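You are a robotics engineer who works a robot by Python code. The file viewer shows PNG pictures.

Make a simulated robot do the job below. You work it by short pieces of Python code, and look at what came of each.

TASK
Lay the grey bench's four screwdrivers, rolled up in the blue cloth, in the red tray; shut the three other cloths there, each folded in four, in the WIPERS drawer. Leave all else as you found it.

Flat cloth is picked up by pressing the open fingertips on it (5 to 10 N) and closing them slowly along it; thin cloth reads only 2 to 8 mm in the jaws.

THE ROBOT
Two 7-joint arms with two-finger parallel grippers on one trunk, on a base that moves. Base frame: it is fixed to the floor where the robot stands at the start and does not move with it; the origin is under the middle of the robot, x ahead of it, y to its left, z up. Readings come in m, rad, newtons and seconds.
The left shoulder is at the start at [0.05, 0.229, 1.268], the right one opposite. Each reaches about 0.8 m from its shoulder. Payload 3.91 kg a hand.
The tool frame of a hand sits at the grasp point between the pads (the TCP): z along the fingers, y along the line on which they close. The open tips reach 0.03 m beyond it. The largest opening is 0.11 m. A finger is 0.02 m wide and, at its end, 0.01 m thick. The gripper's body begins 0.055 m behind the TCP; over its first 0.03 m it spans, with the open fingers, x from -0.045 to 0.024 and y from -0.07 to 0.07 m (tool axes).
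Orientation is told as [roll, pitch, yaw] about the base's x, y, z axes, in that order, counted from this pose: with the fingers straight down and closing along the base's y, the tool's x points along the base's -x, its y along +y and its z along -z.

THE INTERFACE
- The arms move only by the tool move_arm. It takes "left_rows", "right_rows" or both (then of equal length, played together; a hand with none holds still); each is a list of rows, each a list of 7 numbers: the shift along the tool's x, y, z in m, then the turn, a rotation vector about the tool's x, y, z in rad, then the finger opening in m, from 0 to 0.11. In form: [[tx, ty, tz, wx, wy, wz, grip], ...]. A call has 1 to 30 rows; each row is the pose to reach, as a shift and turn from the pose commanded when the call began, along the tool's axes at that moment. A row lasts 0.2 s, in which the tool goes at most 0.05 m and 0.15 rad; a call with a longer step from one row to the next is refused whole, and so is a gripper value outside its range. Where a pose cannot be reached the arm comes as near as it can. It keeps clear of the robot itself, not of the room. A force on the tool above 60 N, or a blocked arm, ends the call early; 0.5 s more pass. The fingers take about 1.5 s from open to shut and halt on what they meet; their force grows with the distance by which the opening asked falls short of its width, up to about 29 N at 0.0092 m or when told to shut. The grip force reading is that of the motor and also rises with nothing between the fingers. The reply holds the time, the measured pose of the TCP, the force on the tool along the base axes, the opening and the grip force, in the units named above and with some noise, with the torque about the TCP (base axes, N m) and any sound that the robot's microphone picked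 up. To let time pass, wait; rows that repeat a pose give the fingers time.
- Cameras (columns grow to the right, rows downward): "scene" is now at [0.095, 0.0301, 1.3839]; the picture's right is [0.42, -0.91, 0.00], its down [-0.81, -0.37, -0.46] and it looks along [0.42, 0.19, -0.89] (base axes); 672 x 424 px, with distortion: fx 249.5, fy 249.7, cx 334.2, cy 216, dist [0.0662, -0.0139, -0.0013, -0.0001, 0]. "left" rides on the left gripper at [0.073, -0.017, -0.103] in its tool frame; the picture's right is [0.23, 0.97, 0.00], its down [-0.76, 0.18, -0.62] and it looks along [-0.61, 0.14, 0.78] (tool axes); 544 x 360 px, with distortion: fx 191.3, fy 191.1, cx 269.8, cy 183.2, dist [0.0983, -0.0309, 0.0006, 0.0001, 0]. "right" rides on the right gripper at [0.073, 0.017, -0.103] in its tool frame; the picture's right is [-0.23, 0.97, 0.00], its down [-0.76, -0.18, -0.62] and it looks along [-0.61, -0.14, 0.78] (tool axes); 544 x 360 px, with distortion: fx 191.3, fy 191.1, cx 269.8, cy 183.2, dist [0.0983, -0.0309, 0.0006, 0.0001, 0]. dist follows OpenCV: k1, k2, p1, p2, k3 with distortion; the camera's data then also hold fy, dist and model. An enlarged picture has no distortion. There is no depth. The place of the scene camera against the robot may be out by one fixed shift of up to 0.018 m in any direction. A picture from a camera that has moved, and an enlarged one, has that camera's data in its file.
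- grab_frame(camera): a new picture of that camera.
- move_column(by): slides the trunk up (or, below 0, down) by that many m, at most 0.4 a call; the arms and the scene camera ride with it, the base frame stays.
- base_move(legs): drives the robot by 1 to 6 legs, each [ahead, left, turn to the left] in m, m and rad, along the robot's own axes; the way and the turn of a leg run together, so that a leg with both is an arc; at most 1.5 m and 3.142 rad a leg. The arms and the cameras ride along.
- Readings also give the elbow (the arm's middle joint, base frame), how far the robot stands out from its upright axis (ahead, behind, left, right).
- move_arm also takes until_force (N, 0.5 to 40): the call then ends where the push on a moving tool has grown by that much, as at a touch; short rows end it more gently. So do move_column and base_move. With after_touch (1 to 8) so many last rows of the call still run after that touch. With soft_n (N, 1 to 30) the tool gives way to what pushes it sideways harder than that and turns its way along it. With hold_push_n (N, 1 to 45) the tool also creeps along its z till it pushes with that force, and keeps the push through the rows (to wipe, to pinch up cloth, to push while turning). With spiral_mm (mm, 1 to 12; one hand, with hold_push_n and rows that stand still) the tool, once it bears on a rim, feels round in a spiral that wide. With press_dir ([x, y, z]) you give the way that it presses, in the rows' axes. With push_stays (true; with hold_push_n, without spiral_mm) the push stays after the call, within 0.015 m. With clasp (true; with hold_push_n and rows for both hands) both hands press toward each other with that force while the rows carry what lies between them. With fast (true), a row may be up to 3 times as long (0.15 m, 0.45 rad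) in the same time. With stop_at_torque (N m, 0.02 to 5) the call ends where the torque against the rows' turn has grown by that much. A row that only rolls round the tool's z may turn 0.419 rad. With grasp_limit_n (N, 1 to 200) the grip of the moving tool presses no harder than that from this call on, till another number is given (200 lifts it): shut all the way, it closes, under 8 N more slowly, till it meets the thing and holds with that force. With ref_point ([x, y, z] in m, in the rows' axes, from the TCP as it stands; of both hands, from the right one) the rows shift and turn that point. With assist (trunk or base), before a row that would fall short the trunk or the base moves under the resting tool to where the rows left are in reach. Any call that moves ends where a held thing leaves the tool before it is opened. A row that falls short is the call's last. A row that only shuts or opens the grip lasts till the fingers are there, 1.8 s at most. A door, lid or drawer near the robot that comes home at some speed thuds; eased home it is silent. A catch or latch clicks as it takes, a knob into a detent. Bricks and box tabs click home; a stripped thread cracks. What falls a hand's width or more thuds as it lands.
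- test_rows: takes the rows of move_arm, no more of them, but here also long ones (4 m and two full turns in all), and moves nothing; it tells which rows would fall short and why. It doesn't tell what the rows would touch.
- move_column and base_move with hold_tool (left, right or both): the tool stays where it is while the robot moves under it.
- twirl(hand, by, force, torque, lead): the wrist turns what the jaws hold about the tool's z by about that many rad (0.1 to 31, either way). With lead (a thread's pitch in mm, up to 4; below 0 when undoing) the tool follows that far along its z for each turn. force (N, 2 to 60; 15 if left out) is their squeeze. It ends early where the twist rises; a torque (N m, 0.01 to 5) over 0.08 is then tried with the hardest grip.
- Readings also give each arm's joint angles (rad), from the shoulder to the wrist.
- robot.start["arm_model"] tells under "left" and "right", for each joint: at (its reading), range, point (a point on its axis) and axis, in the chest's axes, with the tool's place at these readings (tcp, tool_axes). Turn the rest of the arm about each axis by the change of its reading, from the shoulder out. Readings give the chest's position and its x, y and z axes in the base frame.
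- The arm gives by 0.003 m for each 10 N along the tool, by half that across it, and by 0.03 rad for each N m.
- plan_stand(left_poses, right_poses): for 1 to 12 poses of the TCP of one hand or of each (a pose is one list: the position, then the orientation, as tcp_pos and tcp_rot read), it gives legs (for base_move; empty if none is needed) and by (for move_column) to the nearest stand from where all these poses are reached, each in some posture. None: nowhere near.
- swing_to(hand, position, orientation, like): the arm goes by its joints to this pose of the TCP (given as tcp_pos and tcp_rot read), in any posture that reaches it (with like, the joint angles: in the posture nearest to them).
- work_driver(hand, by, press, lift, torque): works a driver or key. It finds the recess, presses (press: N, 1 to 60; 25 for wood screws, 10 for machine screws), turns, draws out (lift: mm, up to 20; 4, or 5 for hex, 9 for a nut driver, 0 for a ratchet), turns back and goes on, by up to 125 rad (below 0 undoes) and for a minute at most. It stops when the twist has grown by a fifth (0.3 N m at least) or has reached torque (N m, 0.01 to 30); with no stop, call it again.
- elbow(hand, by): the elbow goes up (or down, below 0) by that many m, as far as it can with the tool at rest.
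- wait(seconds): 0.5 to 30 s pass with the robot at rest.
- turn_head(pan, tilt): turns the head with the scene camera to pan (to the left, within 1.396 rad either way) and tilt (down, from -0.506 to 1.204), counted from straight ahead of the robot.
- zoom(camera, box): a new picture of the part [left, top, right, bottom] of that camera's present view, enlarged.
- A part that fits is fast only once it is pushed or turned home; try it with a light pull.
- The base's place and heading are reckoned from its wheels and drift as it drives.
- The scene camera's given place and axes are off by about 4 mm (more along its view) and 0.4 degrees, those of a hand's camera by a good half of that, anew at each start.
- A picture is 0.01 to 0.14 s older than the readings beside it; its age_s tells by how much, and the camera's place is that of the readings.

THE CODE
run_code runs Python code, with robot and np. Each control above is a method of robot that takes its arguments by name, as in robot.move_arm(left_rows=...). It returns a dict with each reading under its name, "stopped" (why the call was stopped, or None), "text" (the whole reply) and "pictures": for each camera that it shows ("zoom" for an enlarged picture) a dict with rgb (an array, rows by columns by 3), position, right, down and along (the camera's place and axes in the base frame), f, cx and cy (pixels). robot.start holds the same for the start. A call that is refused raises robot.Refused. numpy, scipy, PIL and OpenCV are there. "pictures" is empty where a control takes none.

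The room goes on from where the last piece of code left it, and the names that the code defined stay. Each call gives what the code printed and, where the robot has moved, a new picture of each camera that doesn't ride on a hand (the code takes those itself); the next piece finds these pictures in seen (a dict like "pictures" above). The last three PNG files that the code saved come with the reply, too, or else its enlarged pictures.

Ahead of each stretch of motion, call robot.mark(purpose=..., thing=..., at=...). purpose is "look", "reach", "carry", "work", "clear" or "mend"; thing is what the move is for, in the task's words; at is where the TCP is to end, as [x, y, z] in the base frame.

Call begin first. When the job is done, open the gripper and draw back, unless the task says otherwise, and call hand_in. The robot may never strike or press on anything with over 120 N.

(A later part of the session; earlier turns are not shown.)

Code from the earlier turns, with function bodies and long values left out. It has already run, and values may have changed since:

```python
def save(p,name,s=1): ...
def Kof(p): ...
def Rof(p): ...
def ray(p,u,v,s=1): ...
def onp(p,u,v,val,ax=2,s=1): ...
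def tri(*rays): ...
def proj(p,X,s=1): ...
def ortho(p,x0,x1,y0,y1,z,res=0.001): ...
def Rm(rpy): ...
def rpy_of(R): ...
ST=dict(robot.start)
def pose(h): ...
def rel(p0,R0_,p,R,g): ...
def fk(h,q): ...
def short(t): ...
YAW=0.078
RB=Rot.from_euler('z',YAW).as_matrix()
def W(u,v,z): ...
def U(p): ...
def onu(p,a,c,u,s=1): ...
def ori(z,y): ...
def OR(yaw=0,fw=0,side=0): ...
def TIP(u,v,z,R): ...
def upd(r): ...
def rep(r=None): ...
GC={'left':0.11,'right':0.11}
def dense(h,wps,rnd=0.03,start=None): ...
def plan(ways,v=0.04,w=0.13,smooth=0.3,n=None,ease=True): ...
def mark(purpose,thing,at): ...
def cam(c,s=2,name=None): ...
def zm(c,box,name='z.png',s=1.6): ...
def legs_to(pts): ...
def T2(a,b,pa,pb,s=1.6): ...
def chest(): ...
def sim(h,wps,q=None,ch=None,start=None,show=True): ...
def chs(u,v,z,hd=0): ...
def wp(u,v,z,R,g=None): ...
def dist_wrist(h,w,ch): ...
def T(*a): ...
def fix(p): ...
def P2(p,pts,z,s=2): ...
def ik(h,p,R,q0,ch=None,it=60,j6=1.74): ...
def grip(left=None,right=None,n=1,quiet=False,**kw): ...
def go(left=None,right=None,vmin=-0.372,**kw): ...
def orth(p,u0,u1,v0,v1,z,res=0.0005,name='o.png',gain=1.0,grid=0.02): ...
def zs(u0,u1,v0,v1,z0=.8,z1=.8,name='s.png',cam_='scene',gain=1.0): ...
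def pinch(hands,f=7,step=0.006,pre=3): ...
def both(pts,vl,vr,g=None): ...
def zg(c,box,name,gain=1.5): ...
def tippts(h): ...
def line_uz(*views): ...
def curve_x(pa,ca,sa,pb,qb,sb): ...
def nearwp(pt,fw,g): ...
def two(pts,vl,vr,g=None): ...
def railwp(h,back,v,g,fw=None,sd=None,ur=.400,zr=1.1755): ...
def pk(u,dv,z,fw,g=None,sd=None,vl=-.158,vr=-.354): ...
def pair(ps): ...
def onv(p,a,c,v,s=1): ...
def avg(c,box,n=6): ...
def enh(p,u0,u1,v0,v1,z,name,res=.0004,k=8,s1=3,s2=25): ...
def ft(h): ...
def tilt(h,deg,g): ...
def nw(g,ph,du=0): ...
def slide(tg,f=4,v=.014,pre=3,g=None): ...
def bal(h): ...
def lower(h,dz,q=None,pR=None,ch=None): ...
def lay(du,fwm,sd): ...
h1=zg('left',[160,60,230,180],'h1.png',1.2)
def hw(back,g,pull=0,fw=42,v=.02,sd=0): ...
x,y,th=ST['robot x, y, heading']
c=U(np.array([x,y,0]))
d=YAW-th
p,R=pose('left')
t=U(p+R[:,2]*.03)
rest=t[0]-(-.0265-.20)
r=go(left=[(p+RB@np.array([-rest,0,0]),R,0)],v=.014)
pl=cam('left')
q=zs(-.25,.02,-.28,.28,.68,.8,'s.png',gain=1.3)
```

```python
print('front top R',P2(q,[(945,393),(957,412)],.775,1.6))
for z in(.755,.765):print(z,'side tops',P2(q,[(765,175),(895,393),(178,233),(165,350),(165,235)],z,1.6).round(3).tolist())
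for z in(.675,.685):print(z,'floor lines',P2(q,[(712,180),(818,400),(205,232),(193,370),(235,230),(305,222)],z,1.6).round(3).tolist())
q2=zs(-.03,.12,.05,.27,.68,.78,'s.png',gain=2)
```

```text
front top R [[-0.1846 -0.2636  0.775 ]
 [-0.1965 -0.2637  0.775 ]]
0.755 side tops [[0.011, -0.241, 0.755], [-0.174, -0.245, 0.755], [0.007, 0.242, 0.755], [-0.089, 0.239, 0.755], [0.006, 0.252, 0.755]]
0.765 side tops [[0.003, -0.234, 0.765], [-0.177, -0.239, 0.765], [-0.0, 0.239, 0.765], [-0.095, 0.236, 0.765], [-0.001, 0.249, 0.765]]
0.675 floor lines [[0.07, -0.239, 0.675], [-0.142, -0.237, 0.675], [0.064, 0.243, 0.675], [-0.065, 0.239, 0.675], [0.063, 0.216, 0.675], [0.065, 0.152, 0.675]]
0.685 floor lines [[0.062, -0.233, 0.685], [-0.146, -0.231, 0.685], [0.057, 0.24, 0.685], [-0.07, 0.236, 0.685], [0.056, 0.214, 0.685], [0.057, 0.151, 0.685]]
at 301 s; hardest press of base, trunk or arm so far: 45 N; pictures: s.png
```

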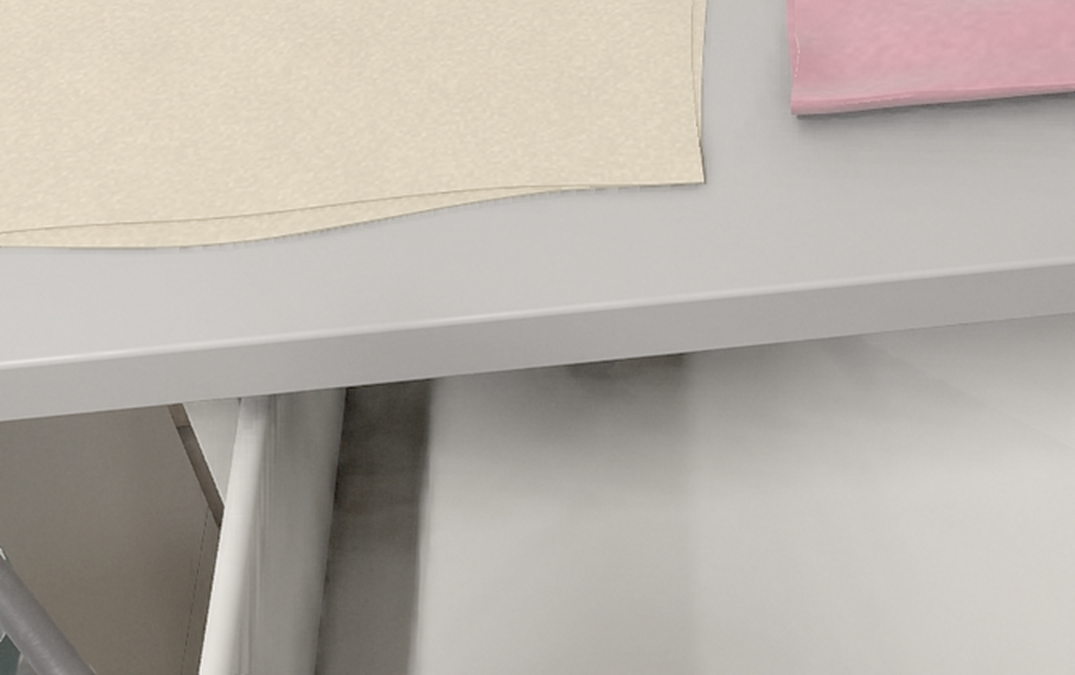

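```python
q=zs(-.02,.22,.08,.42,.8,.81,'s.png',gain=1.0)
A=[hw(.012,.028,.20,fw=33),wp(-.245,.03,.77,OR(-85,18),.032),wp(-.20,.08,.85,OR(-62,5),.04),wp(-.05,.18,.88,OR(-25,0),.05),wp(.09,.243,.87,OR(0,0),.056)]
qq,_=sim('left',A+[wp(.10,.243,.803,OR(0)),wp(.10,.243,.94,OR(0)),wp(-.095,.235,.93,OR(0)),wp(-.095,.235,.80,OR(0,0,10)),wp(-.095,.11,.69,OR(0,0,25))])
rows=plan({'left':A},v=.045);print(len(rows['left_rows']),robot.test_rows(**rows)['text'][:600])
```

```text
left err 0.0001 (max 0.0001) elbow [-0.174  0.242  0.991] minv 0.242 q [ 1.15 -0.23 -2.12  1.93  0.61 -1.74  0.77]
left err 0.0000 (max 0.0000) elbow [-0.158  0.286  1.005] minv 0.242 q [ 1.2  -0.07 -1.87  2.04  0.86 -1.69  0.68]
left err 0.0000 (max 0.0000) elbow [-0.149  0.37   1.031] minv 0.242 q [ 1.27  0.2  -1.52  2.1   1.23 -1.74  0.78]
left err 0.0000 (max 0.0000) elbow [-0.168  0.453  1.055] minv 0.242 q [ 1.32  0.48 -1.33  1.76  1.37 -1.73  0.79]
left err 0.0000 (max 0.0000) elbow [-0.152  0.42   1.069] minv 0.242 q [ 1.37  0.36 -1.31  1.1   1.32 -1.66  0.7 ]
left err 0.0001 (max 0.0001) elbow [-0.154  0.404  1.041] minv 0.242 q [ 1.29  0.31 -1.34  0.97  1.27 -1.53  0.63]
left err 0.0000 (max 0.0000) elbow [-0.145  0.411  1.113] minv 0.242 q [ 1.52  0.33 -1.33  1.03  1.41 -1.74  0.67]
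left err 0.0000 (max 0.0000) elbow [-0.197  0.514  1.1  ] minv 0.242 q [ 1.47  0.7  -1.35  2.01  1.56 -1.74  1.29]
left err 0.0000 (max 0.0000) elbow [-0.185  0.482  1.047] minv 0.242 q [ 1.29  0.58 -1.59  1.91  1.25 -1.66  1.33]
left err 0.0000 (max 0.0000) elbow [-0.166  0.293  0.986] minv 0.242 q [ 1.13 -0.05 -1.78  1.24  1.12 -1.7   1.39]
17 left hand would fall short: row 2, 3, 4, 5, 6, 7, 8 (row 2: the arm would meet the robot's body; short by 0.013 m and 0.07 rad; another posture of the arm reaches the last pose; with assist the robot looks for a place from which the rows are in reach)
at 301 s; hardest press of base, trunk or arm so far: 45 N; pictures: scene, s.png
```

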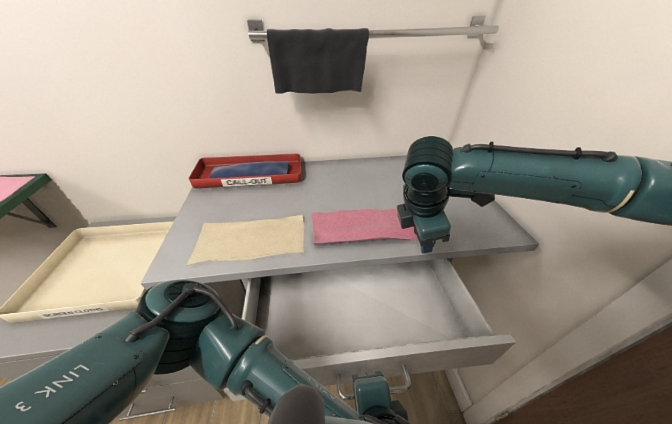

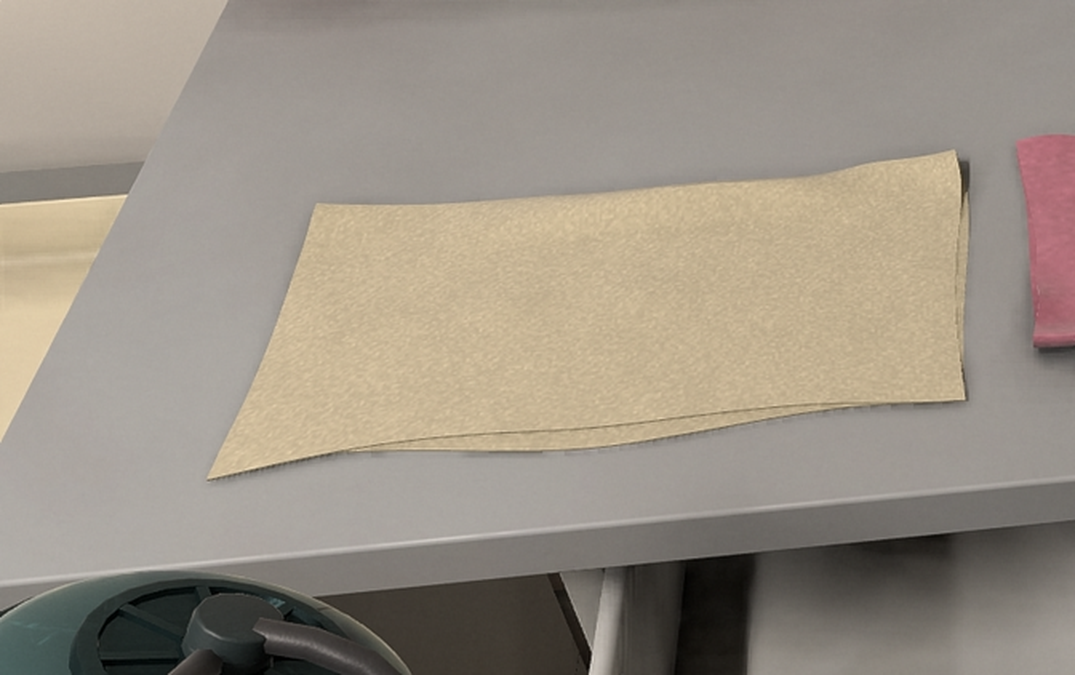

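```python
y=P2(q,[(315,204),(955,151),(965,399),(208,479),(275,335),(963,280),(630,188),(590,447),(590,428)],.803,1.6);print(y)
for f1,f2 in[(22,10),(18,6)]:
    A=[hw(.008,.028,.20,fw=f1,v=.018),wp(-.236,.035,.785,OR(-85,f2,0),.03),wp(-.18,.09,.85,OR(-64,0),.04),wp(-.05,.18,.875,OR(-28,0),.05),wp(.085,.243,.865,OR(0,0),.056)]
    rows=plan({'left':A},v=[.02,.035,.045,.045,.045]);print(len(rows['left_rows']),robot.test_rows(**rows)['text'][:600])
```

```text
[[0.1642 0.3752 0.803 ]
 [0.1678 0.1178 0.803 ]
 [0.0319 0.1164 0.803 ]
 [0.0253 0.3741 0.803 ]
 [0.0918 0.3706 0.803 ]
 [0.0917 0.116  0.803 ]
 [0.1597 0.25   0.803 ]
 [0.0248 0.2464 0.803 ]
 [0.0334 0.2477 0.803 ]]
18 every row is in reach
18 every row is in reach
at 301 s; hardest press of base, trunk or arm so far: 45 N; pictures: scene
```

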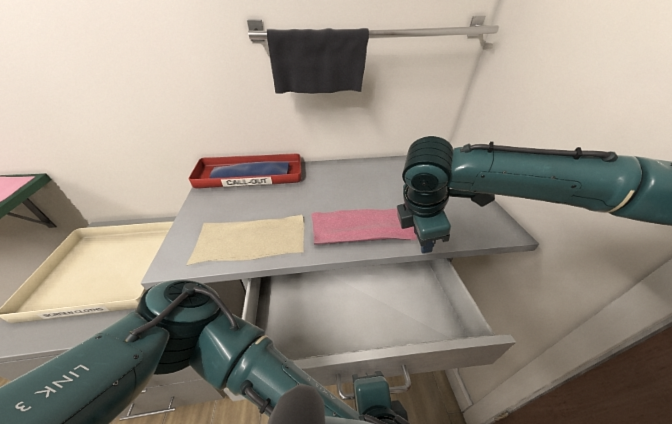

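```python
mark('clear','WIPERS drawer handle',hw(.008,.028,.20,fw=22)[0])
grip(left=.027,quiet=True)
A=[hw(.008,.027,.20,fw=21,v=.018),wp(-.240,.032,.80,OR(-86,8,0),.03),wp(-.18,.09,.855,OR(-64,0),.04),wp(-.05,.18,.875,OR(-28,0),.05),wp(.09,.241,.86,OR(0,0),.056)]
mark('reach','yellow cloth',W(.095,.241,.834))
go(left=A,v=[.02,.035,.045,.045,.04],smooth=.25)
pl=cam('left')
print('free',*[x.round(3) for x in ft('left')])
```

```text
stopped: None ["left joints allow a turn about the tool's z of: [3.665, -2.269]", 'hardest press of base, trunk or arm so far: 45 N', 'stops so far: 1']
left tip [0.0916 0.2391 0.8604] z [-0.    0.01 -1.  ] y [0.01 1.   0.01] w 0.0551 gf 0.0 F [-0.2 -1.   0.6] 
    elbow [-0.15   0.414  1.068] q [1.374, 0.34, -1.335, 1.072, 1.323, -1.635, 0.686]
right tip [-0.0223 -0.1379  0.8693] z [ 0.18 -0.27 -0.94] y [-0.98  0.   -0.19] w 0.0362 gf 0.0 F [-0.1  0.2 -0.3] 
    elbow [-0.21  -0.339  1.095] q [1.454, 0.803, -1.573, 1.915, 1.176, -1.689, -0.428]
t 306.0 chest [-0.4918  0.0969  1.1217] base [-0.0776, 0.2217, 0.082]
free [-0.178 -0.989  0.6  ] [ 0.14  -0.011  0.01 ]
at 306 s; hardest press of base, trunk or arm so far: 45 N; pictures: scene, left.png
```

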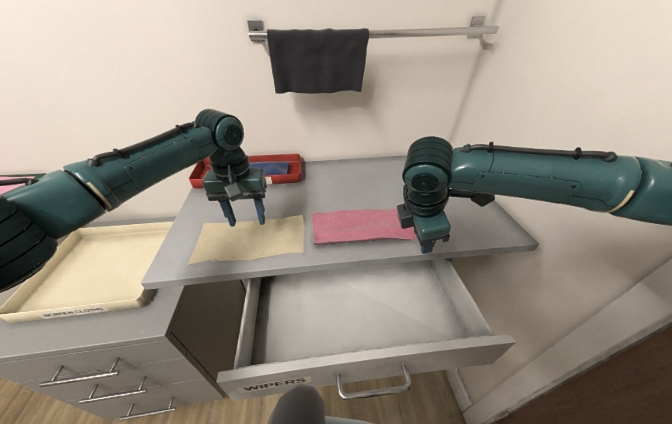

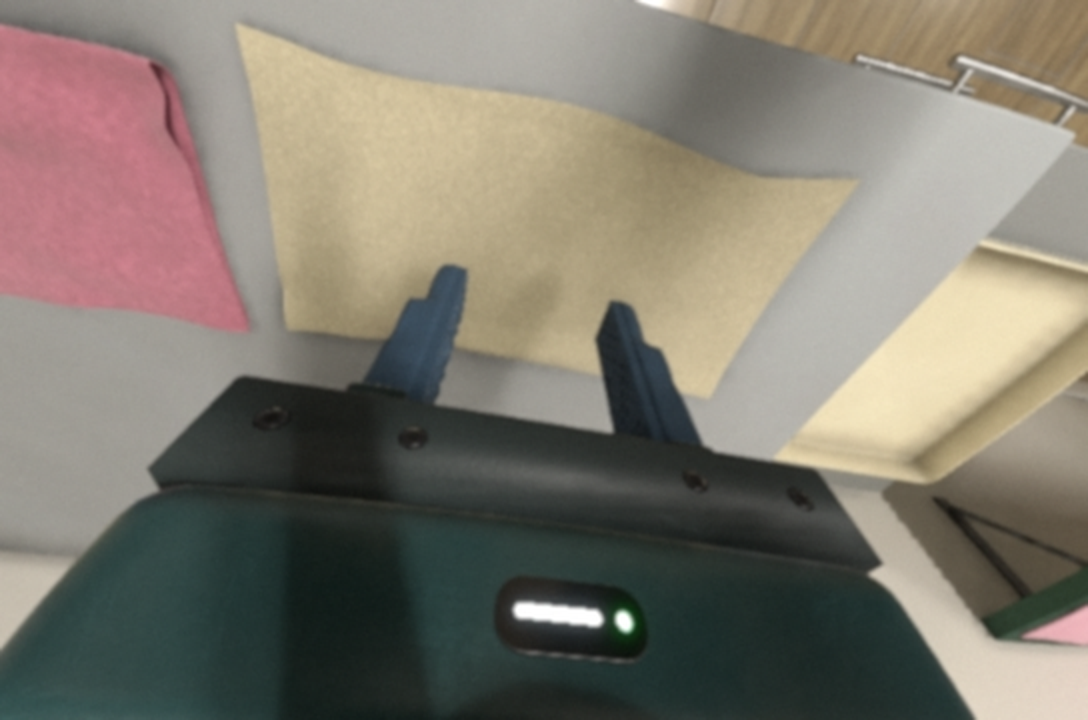

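```python
pl=robot.grab_frame(camera='left')['pictures']['left']
y=P2(pl,[(237,23),(287,329),(710,397),(858,180),(268,190),(778,292),(520,360),(560,101)],.803);print(y)
vc=(y[4,1]+y[5,1])/2;uc=(y[6,0]+y[7,0]+.004)/2;print(uc,vc)
T0={'left':ft('left')}
def bal2(h):
    "where the load sits along the bench v axis, from the tool axis"
    F,t=ft(h);F=F-T0[h][0];t=t-T0[h][1];return (t[0]-.03*F[1])/max(F[2],1)
L=[wp(uc,vc,.82,OR(0),.056),wp(uc,vc,.8055,OR(0),.056)]
mark('reach','yellow cloth',L[-1][0])
go(left=L,v=[.025,.01],quiet=True)
upd(robot.move_arm(left_rows=[[0]*6+[.056]]*4,hold_push_n=7));rep()
print(*[x.round(3) for x in ft('left')],'load to the left %.4f'%bal2('left'))
```

```text
[[0.0372 0.1178 0.803 ]
 [0.1703 0.1106 0.803 ]
 [0.167  0.3739 0.803 ]
 [0.033  0.3709 0.803 ]
 [0.0937 0.1161 0.803 ]
 [0.0885 0.3707 0.803 ]
 [0.1636 0.2436 0.803 ]
 [0.0317 0.2348 0.803 ]]
0.09967300146659504 0.2434006109646703
left tip [0.1002 0.2425 0.8033] z [-0. -0. -1.] y [-0.  1.  0.] w 0.0551 gf 0.1 F [-1.5 -0.2  7.6] 
    elbow [-0.153  0.401  1.042] q [1.288, 0.298, -1.346, 0.953, 1.274, -1.529, 0.623]
right tip [-0.0227 -0.138   0.8695] z [ 0.18 -0.27 -0.94] y [-0.98  0.   -0.19] w 0.0362 gf 0.0 F [ 0.   0.2 -0.3] 
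    elbow [-0.21  -0.339  1.095] q [1.454, 0.803, -1.573, 1.915, 1.176, -1.689, -0.428]
t 308.1 chest [-0.4925  0.0969  1.1216] base [-0.0776, 0.2217, 0.082]
[-1.519 -0.182  7.6  ] [ 0.24  -0.009  0.03 ] load to the left 0.0109
at 308 s; hardest press of base, trunk or arm so far: 45 N; pictures: scene
```

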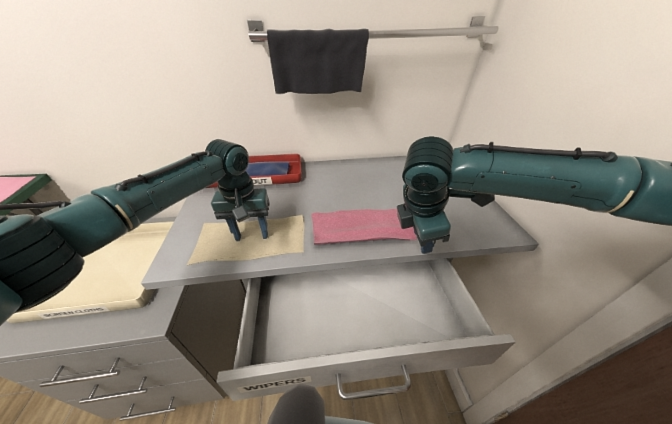

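```python
upd(robot.move_arm(left_rows=[[0]*6+[g] for g in(.05,.043,.036,.029,.022)],hold_push_n=7.5));GC['left']=.022;rep()
print(*[x.round(3) for x in ft('left')],'load to the left %.4f'%bal2('left'))
pl=cam('left');q=zs(-.02,.22,.08,.42,.8,.81,'s.png',gain=1.0)
```

```text
left tip [0.1005 0.2423 0.8033] z [-0.  0. -1.] y [-0.  1.  0.] w 0.0218 gf 0.8 F [-1.2 -0.2  7.2] 
    elbow [-0.153  0.401  1.042] q [1.288, 0.298, -1.346, 0.955, 1.271, -1.527, 0.627]
right tip [-0.0227 -0.138   0.8695] z [ 0.18 -0.27 -0.94] y [-0.98  0.   -0.19] w 0.0362 gf 0.0 F [ 0.   0.2 -0.2] 
    elbow [-0.21  -0.339  1.095] q [1.454, 0.803, -1.573, 1.915, 1.176, -1.689, -0.429]
t 310.3 chest [-0.4924  0.0969  1.1215] base [-0.0776, 0.2217, 0.082]
[-1.22  -0.206  7.2  ] [ 0.15  -0.012  0.   ] load to the left -0.0021
at 310 s; hardest press of base, trunk or arm so far: 45 N; pictures: scene, left.png, s.png
```

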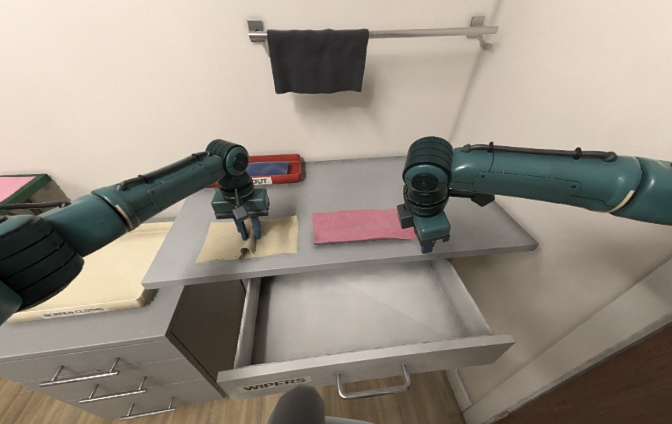

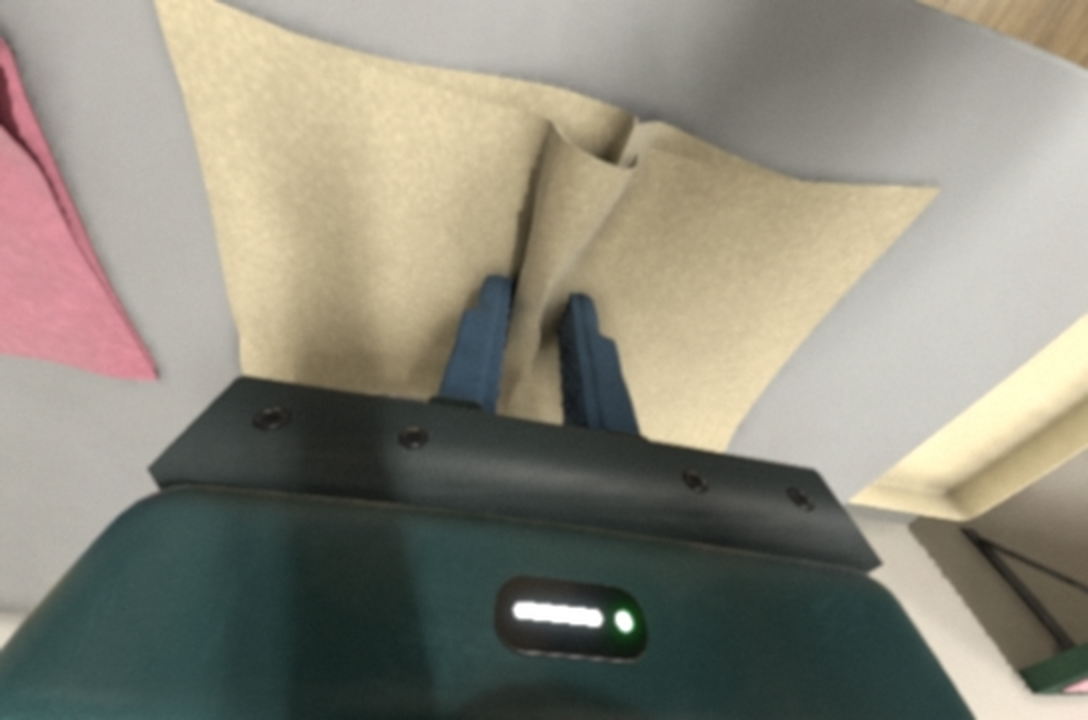

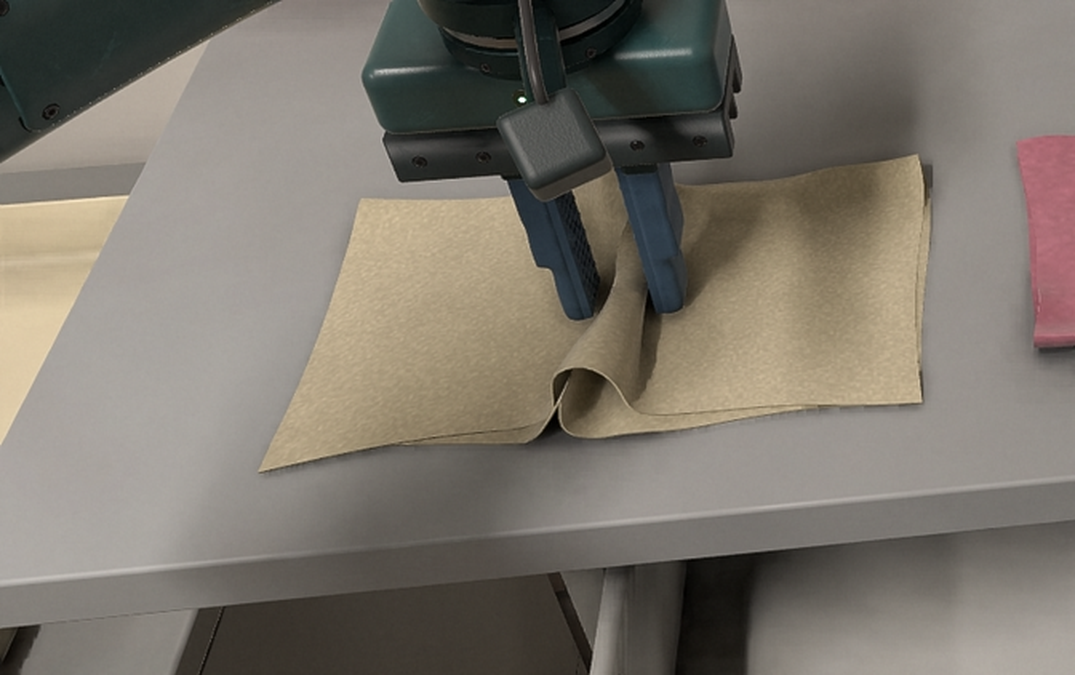

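```python
upd(robot.move_arm(left_rows=[[0]*6+[g] for g in(.015,.008,.003,0,0)],hold_push_n=7.5,grasp_limit_n=200));GC['left']=0;rep()
assert ST['left_grip_width']>.001
L=[wp(.100,.242,.85,OR(0)),wp(.095,.238,.925,OR(0))]
mark('work','yellow cloth',L[-1][0])
go(left=L,v=.022)
pl=cam('left');q=zs(-.02,.2,.10,.38,.8,.95,'s.png',gain=1.0)
```

```text
left tip [0.1009 0.2434 0.8034] z [ 0.  0. -1.] y [0. 1. 0.] w 0.0023 gf 29.1 F [-1.1  0.6  7.4] 
    elbow [-0.153  0.402  1.042] q [1.288, 0.3, -1.346, 0.956, 1.267, -1.531, 0.623]
right tip [-0.0227 -0.138   0.8696] z [ 0.18 -0.27 -0.94] y [-0.98  0.   -0.19] w 0.0362 gf 0.1 F [ 0.   0.1 -0.2] 
    elbow [-0.21  -0.339  1.095] q [1.454, 0.803, -1.573, 1.915, 1.176, -1.689, -0.429]
t 314.1 chest [-0.4924  0.097   1.1215] base [-0.0776, 0.2217, 0.082]
stopped: None ["left joints allow a turn about the tool's z of: [3.665, -2.269]", 'hardest press of base, trunk or arm so far: 45 N', 'stops so far: 1']
left tip [0.0947 0.2374 0.9209] z [-0. -0. -1.] y [ 0.  1. -0.] w 0.0023 gf 28.6 F [-0.6 -1.  -0.5] 
    elbow [-0.146  0.411  1.09 ] q [1.445, 0.328, -1.248, 1.065, 1.328, -1.754, 0.686]
right tip [-0.0223 -0.1381  0.8694] z [ 0.18 -0.27 -0.94] y [-0.98  0.   -0.19] w 0.0362 gf 0.1 F [-0.2  0.  -0.2] 
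    elbow [-0.21  -0.339  1.095] q [1.454, 0.803, -1.571, 1.915, 1.176, -1.689, -0.429]
t 315.9 chest [-0.4919  0.097   1.1217] base [-0.0776, 0.2217, 0.082]
at 316 s; hardest press of base, trunk or arm so far: 45 N; pictures: scene, left.png, s.png
```

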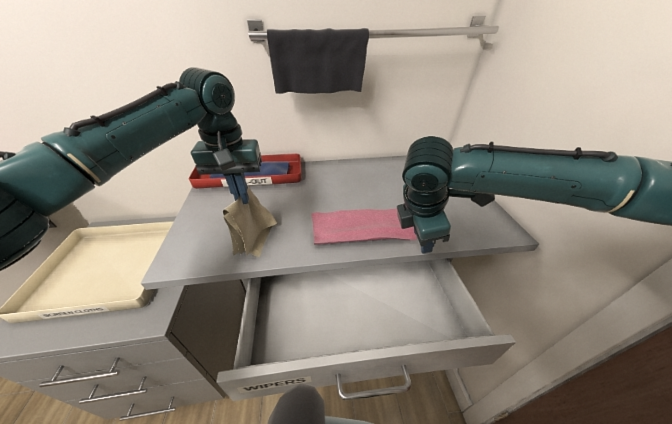

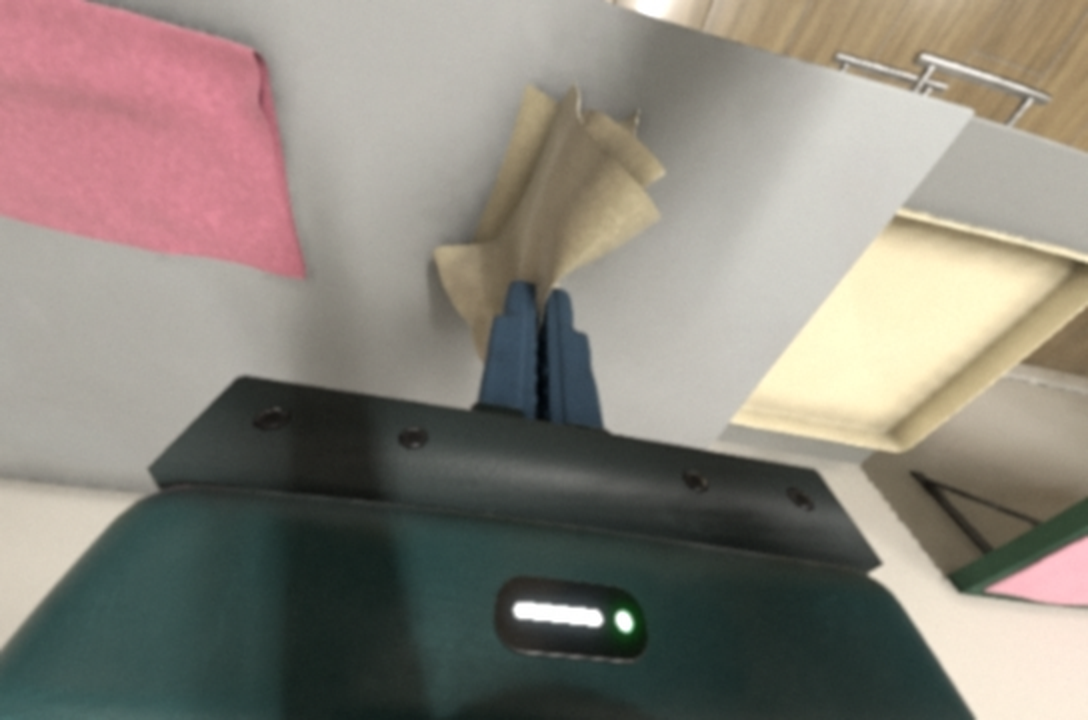

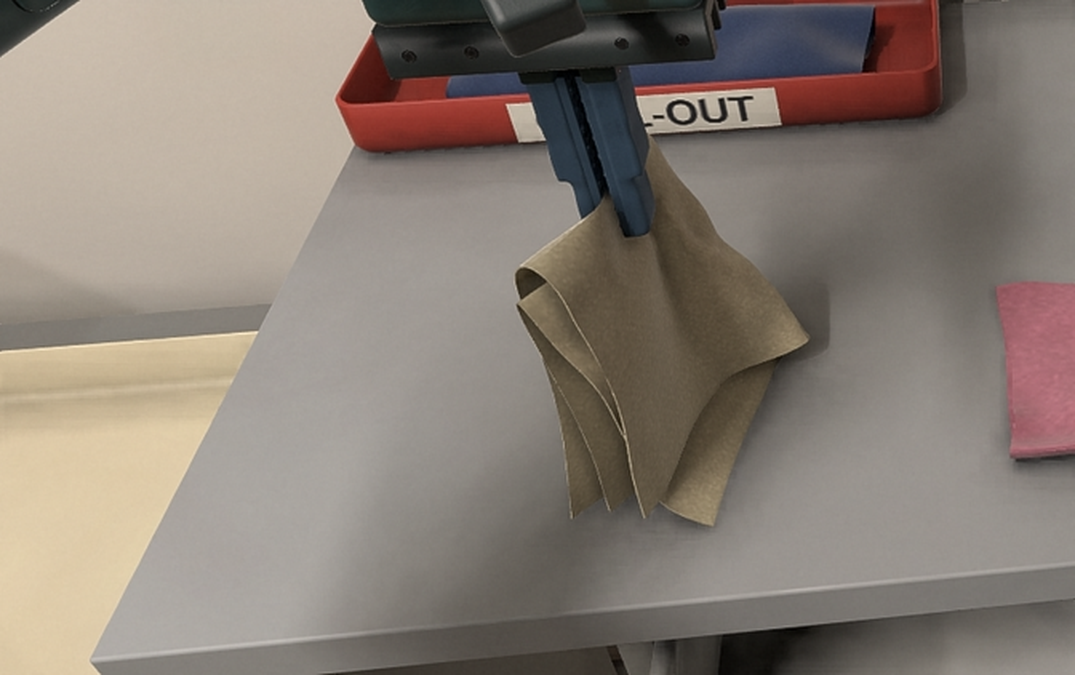

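```python
L=[wp(.06,.21,.945,OR(0)),wp(-.07,.08,.94,OR(0,0,-4)),wp(-.095,.0,.895,OR(0,0,-8)),wp(-.095,-.025,.835,OR(0,0,-10))]
R=[wp(.02,-.12,.885,OR(65,8,-10),.045),wp(.07,-.07,.885,OR(30,4,-4),.055),wp(.095,-.045,.875,OR(8,2,0),.056),wp(.10,-.04,.87,OR(0,0,0),.056)]
D=[wp(-.095,-.003,.799,OR(0,0,-13)),wp(-.095,.03,.773,OR(0,0,-17)),wp(-.095,.075,.733,OR(0,0,-21)),wp(-.095,.108,.705,OR(0,0,-22)),wp(-.095,.122,.696,OR(0,0,-22))]
sim('left',L+D);sim('right',R+[wp(.113,-.04,.80,OR(0))])
rows=plan({'left':L,'right':R},v=.035);print(len(rows['left_rows']),robot.test_rows(**rows)['text'][:600])
```

```text
left err 0.0001 (max 0.0002) elbow [-0.148  0.422  1.116] minv 0.413 q [ 1.54  0.37 -1.37  1.25  1.48 -1.74  0.86]
left err 0.0000 (max 0.0000) elbow [-0.139  0.382  1.1  ] minv 0.382 q [ 1.48  0.23 -1.35  1.66  1.52 -1.71  1.4 ]
left err 0.0002 (max 0.0002) elbow [-0.137  0.326  1.073] minv 0.326 q [ 1.4   0.05 -1.42  1.58  1.41 -1.58  1.5 ]
left err 0.0001 (max 0.0001) elbow [-0.144  0.31   1.041] minv 0.310 q [ 1.3   0.   -1.49  1.5   1.31 -1.45  1.47]
left err 0.0001 (max 0.0001) elbow [-0.151  0.342  1.018] minv 0.310 q [ 1.23  0.11 -1.52  1.57  1.26 -1.35  1.44]
left err 0.0001 (max 0.0001) elbow [-0.164  0.386  1.   ] minv 0.310 q [ 1.16  0.25 -1.53  1.66  1.22 -1.25  1.39]
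left err 0.0001 (max 0.0001) elbow [-0.189  0.436  0.982] minv 0.310 q [ 1.07  0.42 -1.55  1.71  1.19 -1.1   1.28]
left err 0.0000 (max 0.0000) elbow [-0.206  0.462  0.974] minv 0.310 q [ 1.02  0.51 -1.56  1.71  1.19 -1.02  1.19]
left err 0.0000 (max 0.0000) elbow [-0.213  0.471  0.973] minv 0.310 q [ 1.    0.54 -1.57  1.71  1.2  -1.    1.15]
right err 0.0001 (max 0.0001) elbow [-0.194 -0.319  1.093] minv -0.337 q [ 1.45  0.72 -1.47  1.7   1.27 -1.67 -0.16]
right err 0.0000 (max 0.0000) elbow [-0.161 -0.263  1.084] minv -0.337 q [ 1.42  0.51 -1.39  1.35  1.32 -1.65  0.3 ]
right err 0.0001 (max 0.0001) elbow [-0.149 -0.23   1.076] minv -0.337 q [ 1.4   0.39 -1.35  1.14  1.34 -1.62  0.59]
right err 0.0000 (max 0.0000) elbow [-0.144 -0.215  1.075] minv -0.337 q [ 1.4   0.34 -1.34  1.04  1.35 -1.63  0.69]
right err 0.0002 (max 0.0002) elbow [-0.145 -0.193  1.047] minv -0.337 q [ 1.31  0.27 -1.38  0.87  1.3  -1.5   0.6 ]
16 every row is in reach
at 317 s; hardest press of base, trunk or arm so far: 45 N; pictures: scene
```

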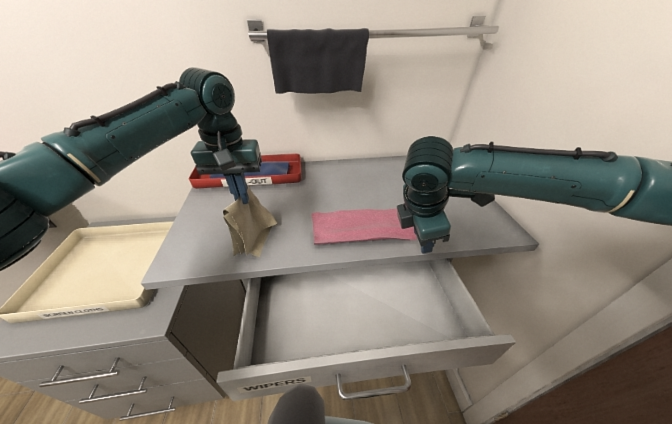

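```python
mark('carry','yellow cloth',D[-1][0])
go(left=L,right=R,v=[.03,.04,.035,.025])
pl=cam('left');q=zs(-.2,.0,-.15,.15,.68,.86,'s.png',gain=1.2)
```

```text
stopped: None ["left joints allow a turn about the tool's z of: [4.363, -1.92]", "right joints allow a turn about the tool's z of: [2.269, -3.665]", 'hardest press of base, trunk or arm so far: 45 N', 'stops so far: 1']
left tip [-0.0953 -0.0251  0.8358] z [-0.01 -0.18 -0.98] y [-0.    0.98 -0.18] w 0.0023 gf 29.0 F [ 0.  -0.7  0.1] 
    elbow [-0.149  0.308  1.028] q [1.253, -0.003, -1.438, 1.496, 1.269, -1.501, 1.454]
right tip [ 0.0999 -0.0399  0.8699] z [-0. -0. -1.] y [-0.  1. -0.] w 0.0554 gf 0.1 F [0.  0.3 0.1] 
    elbow [-0.144 -0.215  1.075] q [1.396, 0.34, -1.339, 1.044, 1.342, -1.635, 0.682]
t 320.7 chest [-0.4918  0.0971  1.122 ] base [-0.0776, 0.2217, 0.082]
at 321 s; hardest press of base, trunk or arm so far: 45 N; pictures: scene, left.png, s.png
```

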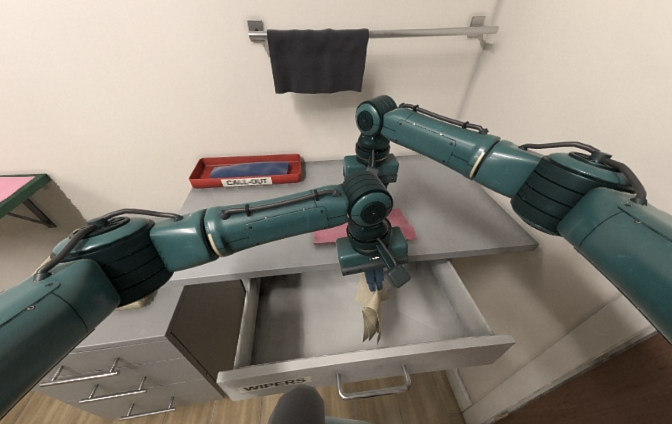

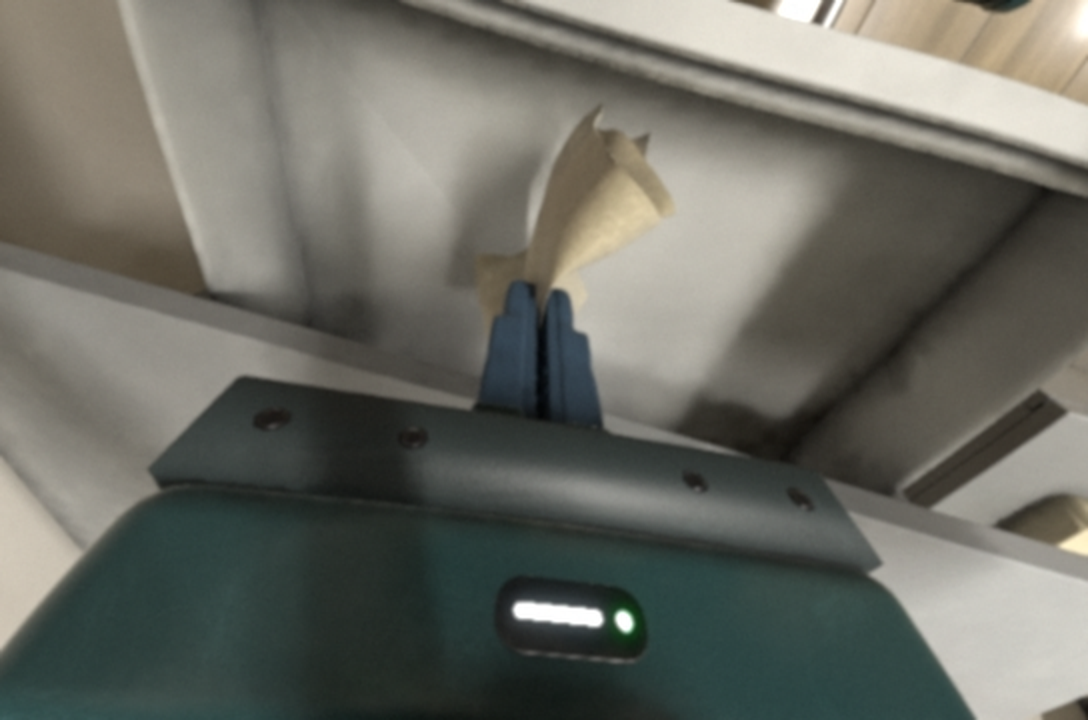

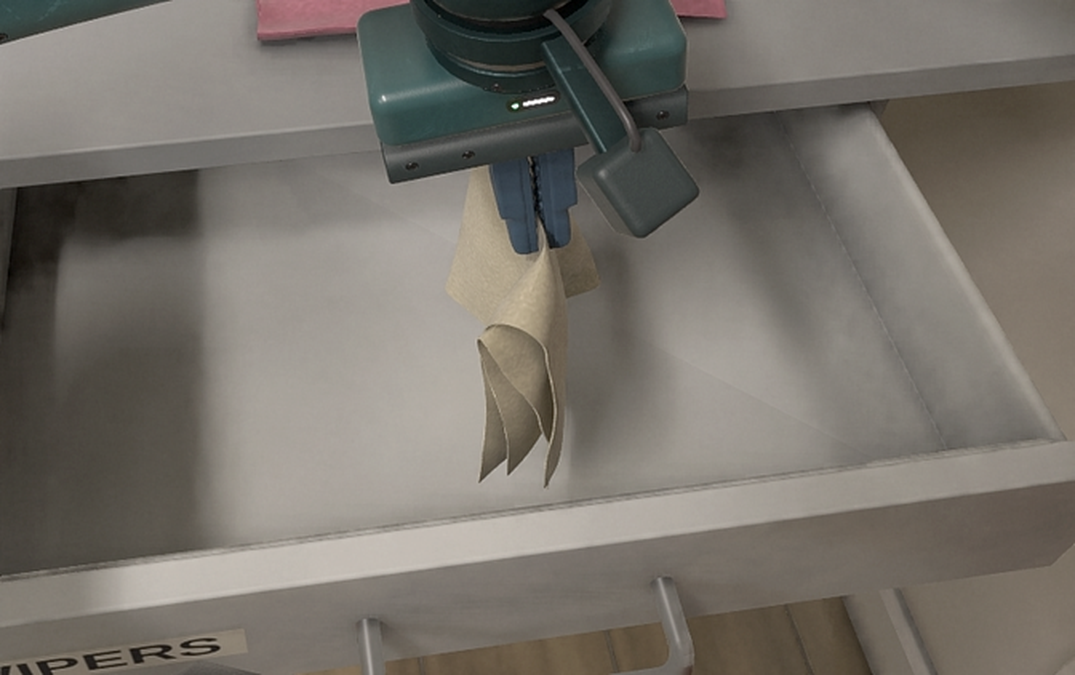

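```python
pl=robot.grab_frame(camera='left')['pictures']['left']
for v in(.232,.238,.244):print(v,[onv(pl,*x,v,2).round(4).tolist() for x in[(870,368),(1020,212)]],[onv(pl,*x,-v,2).round(4).tolist() for x in[(268,60),(302,290),(135,50),(200,270)]])
for z in(.67,.68,.69):print(z,P2(q,[(800,160),(935,430)],z,1.6).round(4).tolist())
print(T((pl,602,104,2),(q,547,488,1.6)),T((pl,650,133,2),(q,480,482,1.6)),T((pl,676,210,2),(q,478,342,1.6)),T((pl,476,258,2),(q,598,286,1.6)))
pr=cam('right')
```

```text
0.232 [[-0.0362, 0.232, 0.6751], [-0.1561, 0.232, 0.6716]] [[-0.1227, -0.232, 0.6877], [0.0336, -0.232, 0.6946], [-0.1238, -0.232, 0.7711], [-0.0176, -0.232, 0.7749]]
0.238 [[-0.033, 0.238, 0.668], [-0.1558, 0.238, 0.6644]] [[-0.1214, -0.238, 0.6798], [0.0392, -0.238, 0.6869], [-0.1225, -0.238, 0.7655], [-0.0134, -0.238, 0.7694]]
0.244 [[-0.0298, 0.244, 0.6609], [-0.1556, 0.244, 0.6573]] [[-0.1202, -0.244, 0.6719], [0.0448, -0.244, 0.6791], [-0.1213, -0.244, 0.7599], [-0.0092, -0.244, 0.7639]]
0.67 [[0.037, -0.2393, 0.67], [-0.1321, -0.2403, 0.67]]
0.68 [[0.0303, -0.2337, 0.68], [-0.136, -0.2347, 0.68]]
0.69 [[0.0235, -0.2282, 0.69], [-0.1399, -0.2292, 0.69]]
(array([-0.1554, -0.0256,  0.7164]), [0.0003, 0.0003]) (array([-0.1492,  0.0039,  0.7158]), [0.0, 0.0]) (array([-0.1393,  0.0112,  0.827 ]), [0.0002, 0.0002]) (array([-0.0182, -0.0998,  0.6422]), [0.0009, 0.0009])
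at 322 s; hardest press of base, trunk or arm so far: 45 N; pictures: right.png
```

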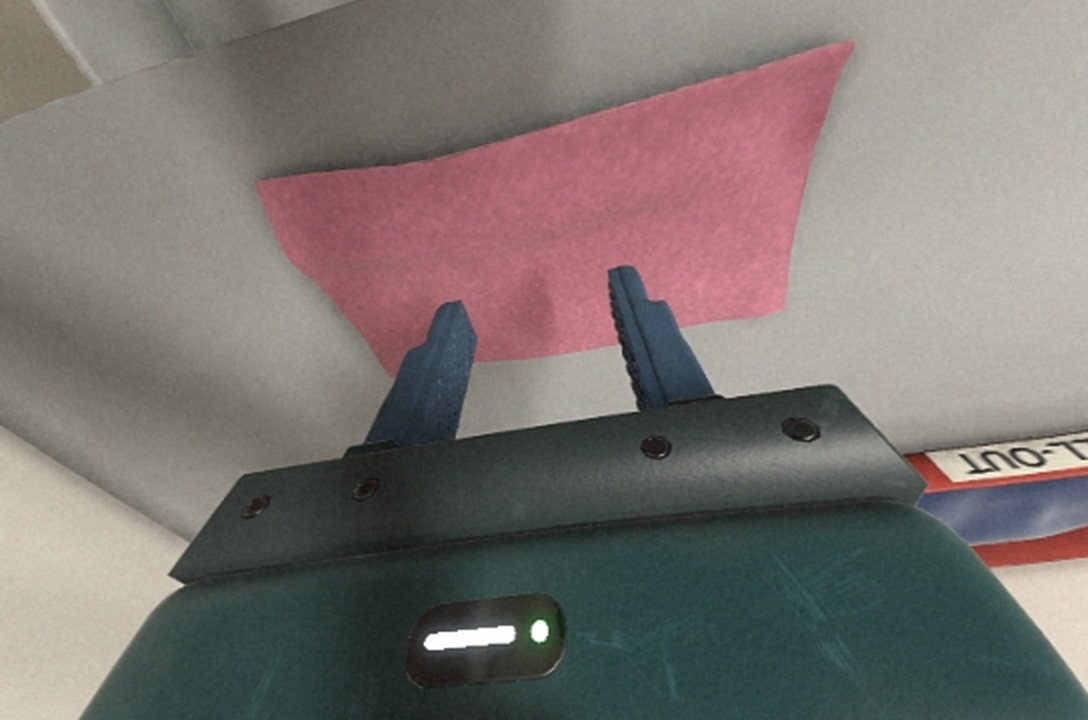

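```python
uu=-.09
D=[wp(uu,-.012,.808,OR(0,0,-13)),wp(uu,.012,.787,OR(0,0,-16)),wp(uu,.04,.764,OR(0,0,-19)),wp(uu,.078,.728,OR(0,0,-22)),wp(uu,.105,.703,OR(0,0,-23)),wp(uu,.118,.693,OR(0,0,-23))]
mark('carry','yellow cloth',D[-1][0])
go(left=D,v=[.016,.016,.018,.018,.016,.01],smooth=.25)
pl=cam('left');q=zs(-.2,.0,-.05,.22,.68,.74,'s.png',gain=1.2)
```

```text
stopped: None ["left joints allow a turn about the tool's z of: [4.189, -2.443]", 'hardest press of base, trunk or arm so far: 45 N', 'stops so far: 1']
left tip [-0.0892  0.1183  0.6929] z [ 0.   -0.39 -0.92] y [ 0.    0.92 -0.39] w 0.0023 gf 28.5 F [ 0.  -1.1  0.2] 
    elbow [-0.219  0.468  0.96 ] q [0.942, 0.531, -1.496, 1.676, 1.18, -1.023, 1.103]
right tip [ 0.1001 -0.0398  0.87  ] z [ 0.  0. -1.] y [-0.  1.  0.] w 0.0554 gf 0.0 F [0.  0.3 0.1] 
    elbow [-0.144 -0.215  1.075] q [1.396, 0.34, -1.339, 1.044, 1.342, -1.635, 0.681]
t 325.3 chest [-0.4918  0.0971  1.1222] base [-0.0776, 0.2217, 0.082]
at 325 s; hardest press of base, trunk or arm so far: 45 N; pictures: scene, left.png, s.png
```

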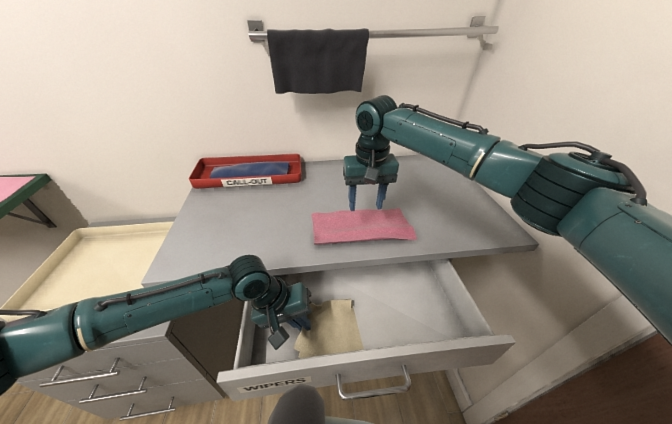

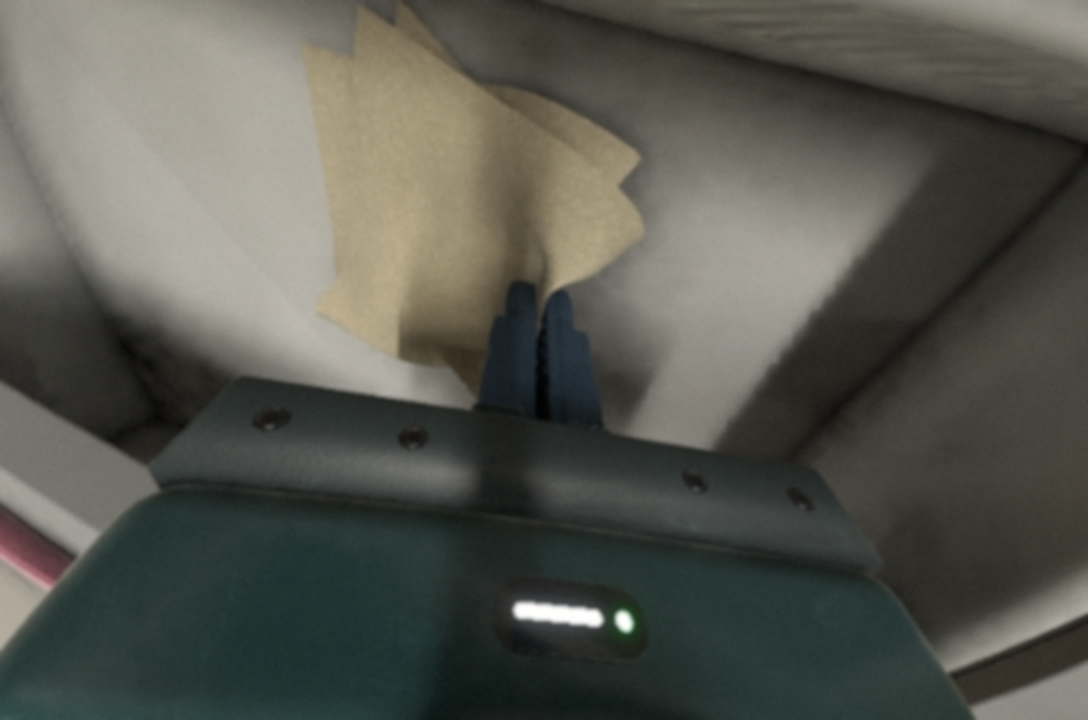

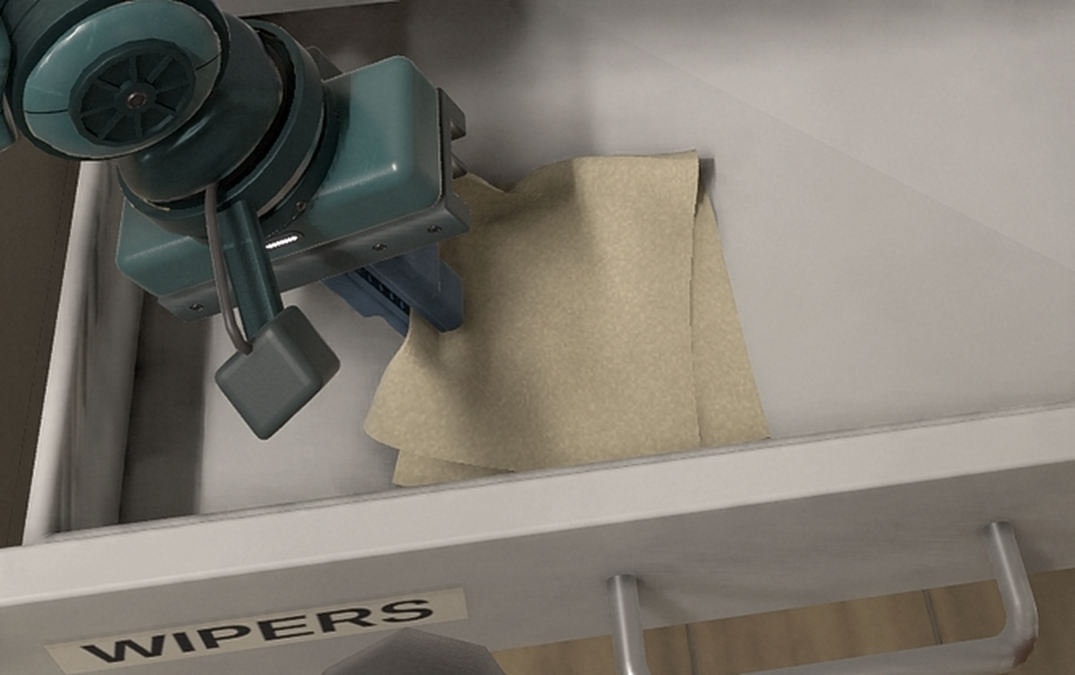

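```python
pl=robot.grab_frame(camera='left')['pictures']['left']
z1=zg('left',[130,0,370,200],'z1.png',1.2)
orth(z1,-.19,.0,-.03,.18,.679,res=.00025,name='o1.png',gain=1.2)
q=zs(-.13,.0,-.02,.15,.68,.70,'s.png',gain=1.2)
```

```text
at 325 s; hardest press of base, trunk or arm so far: 45 N; pictures: z1.png, o1.png, s.png
```

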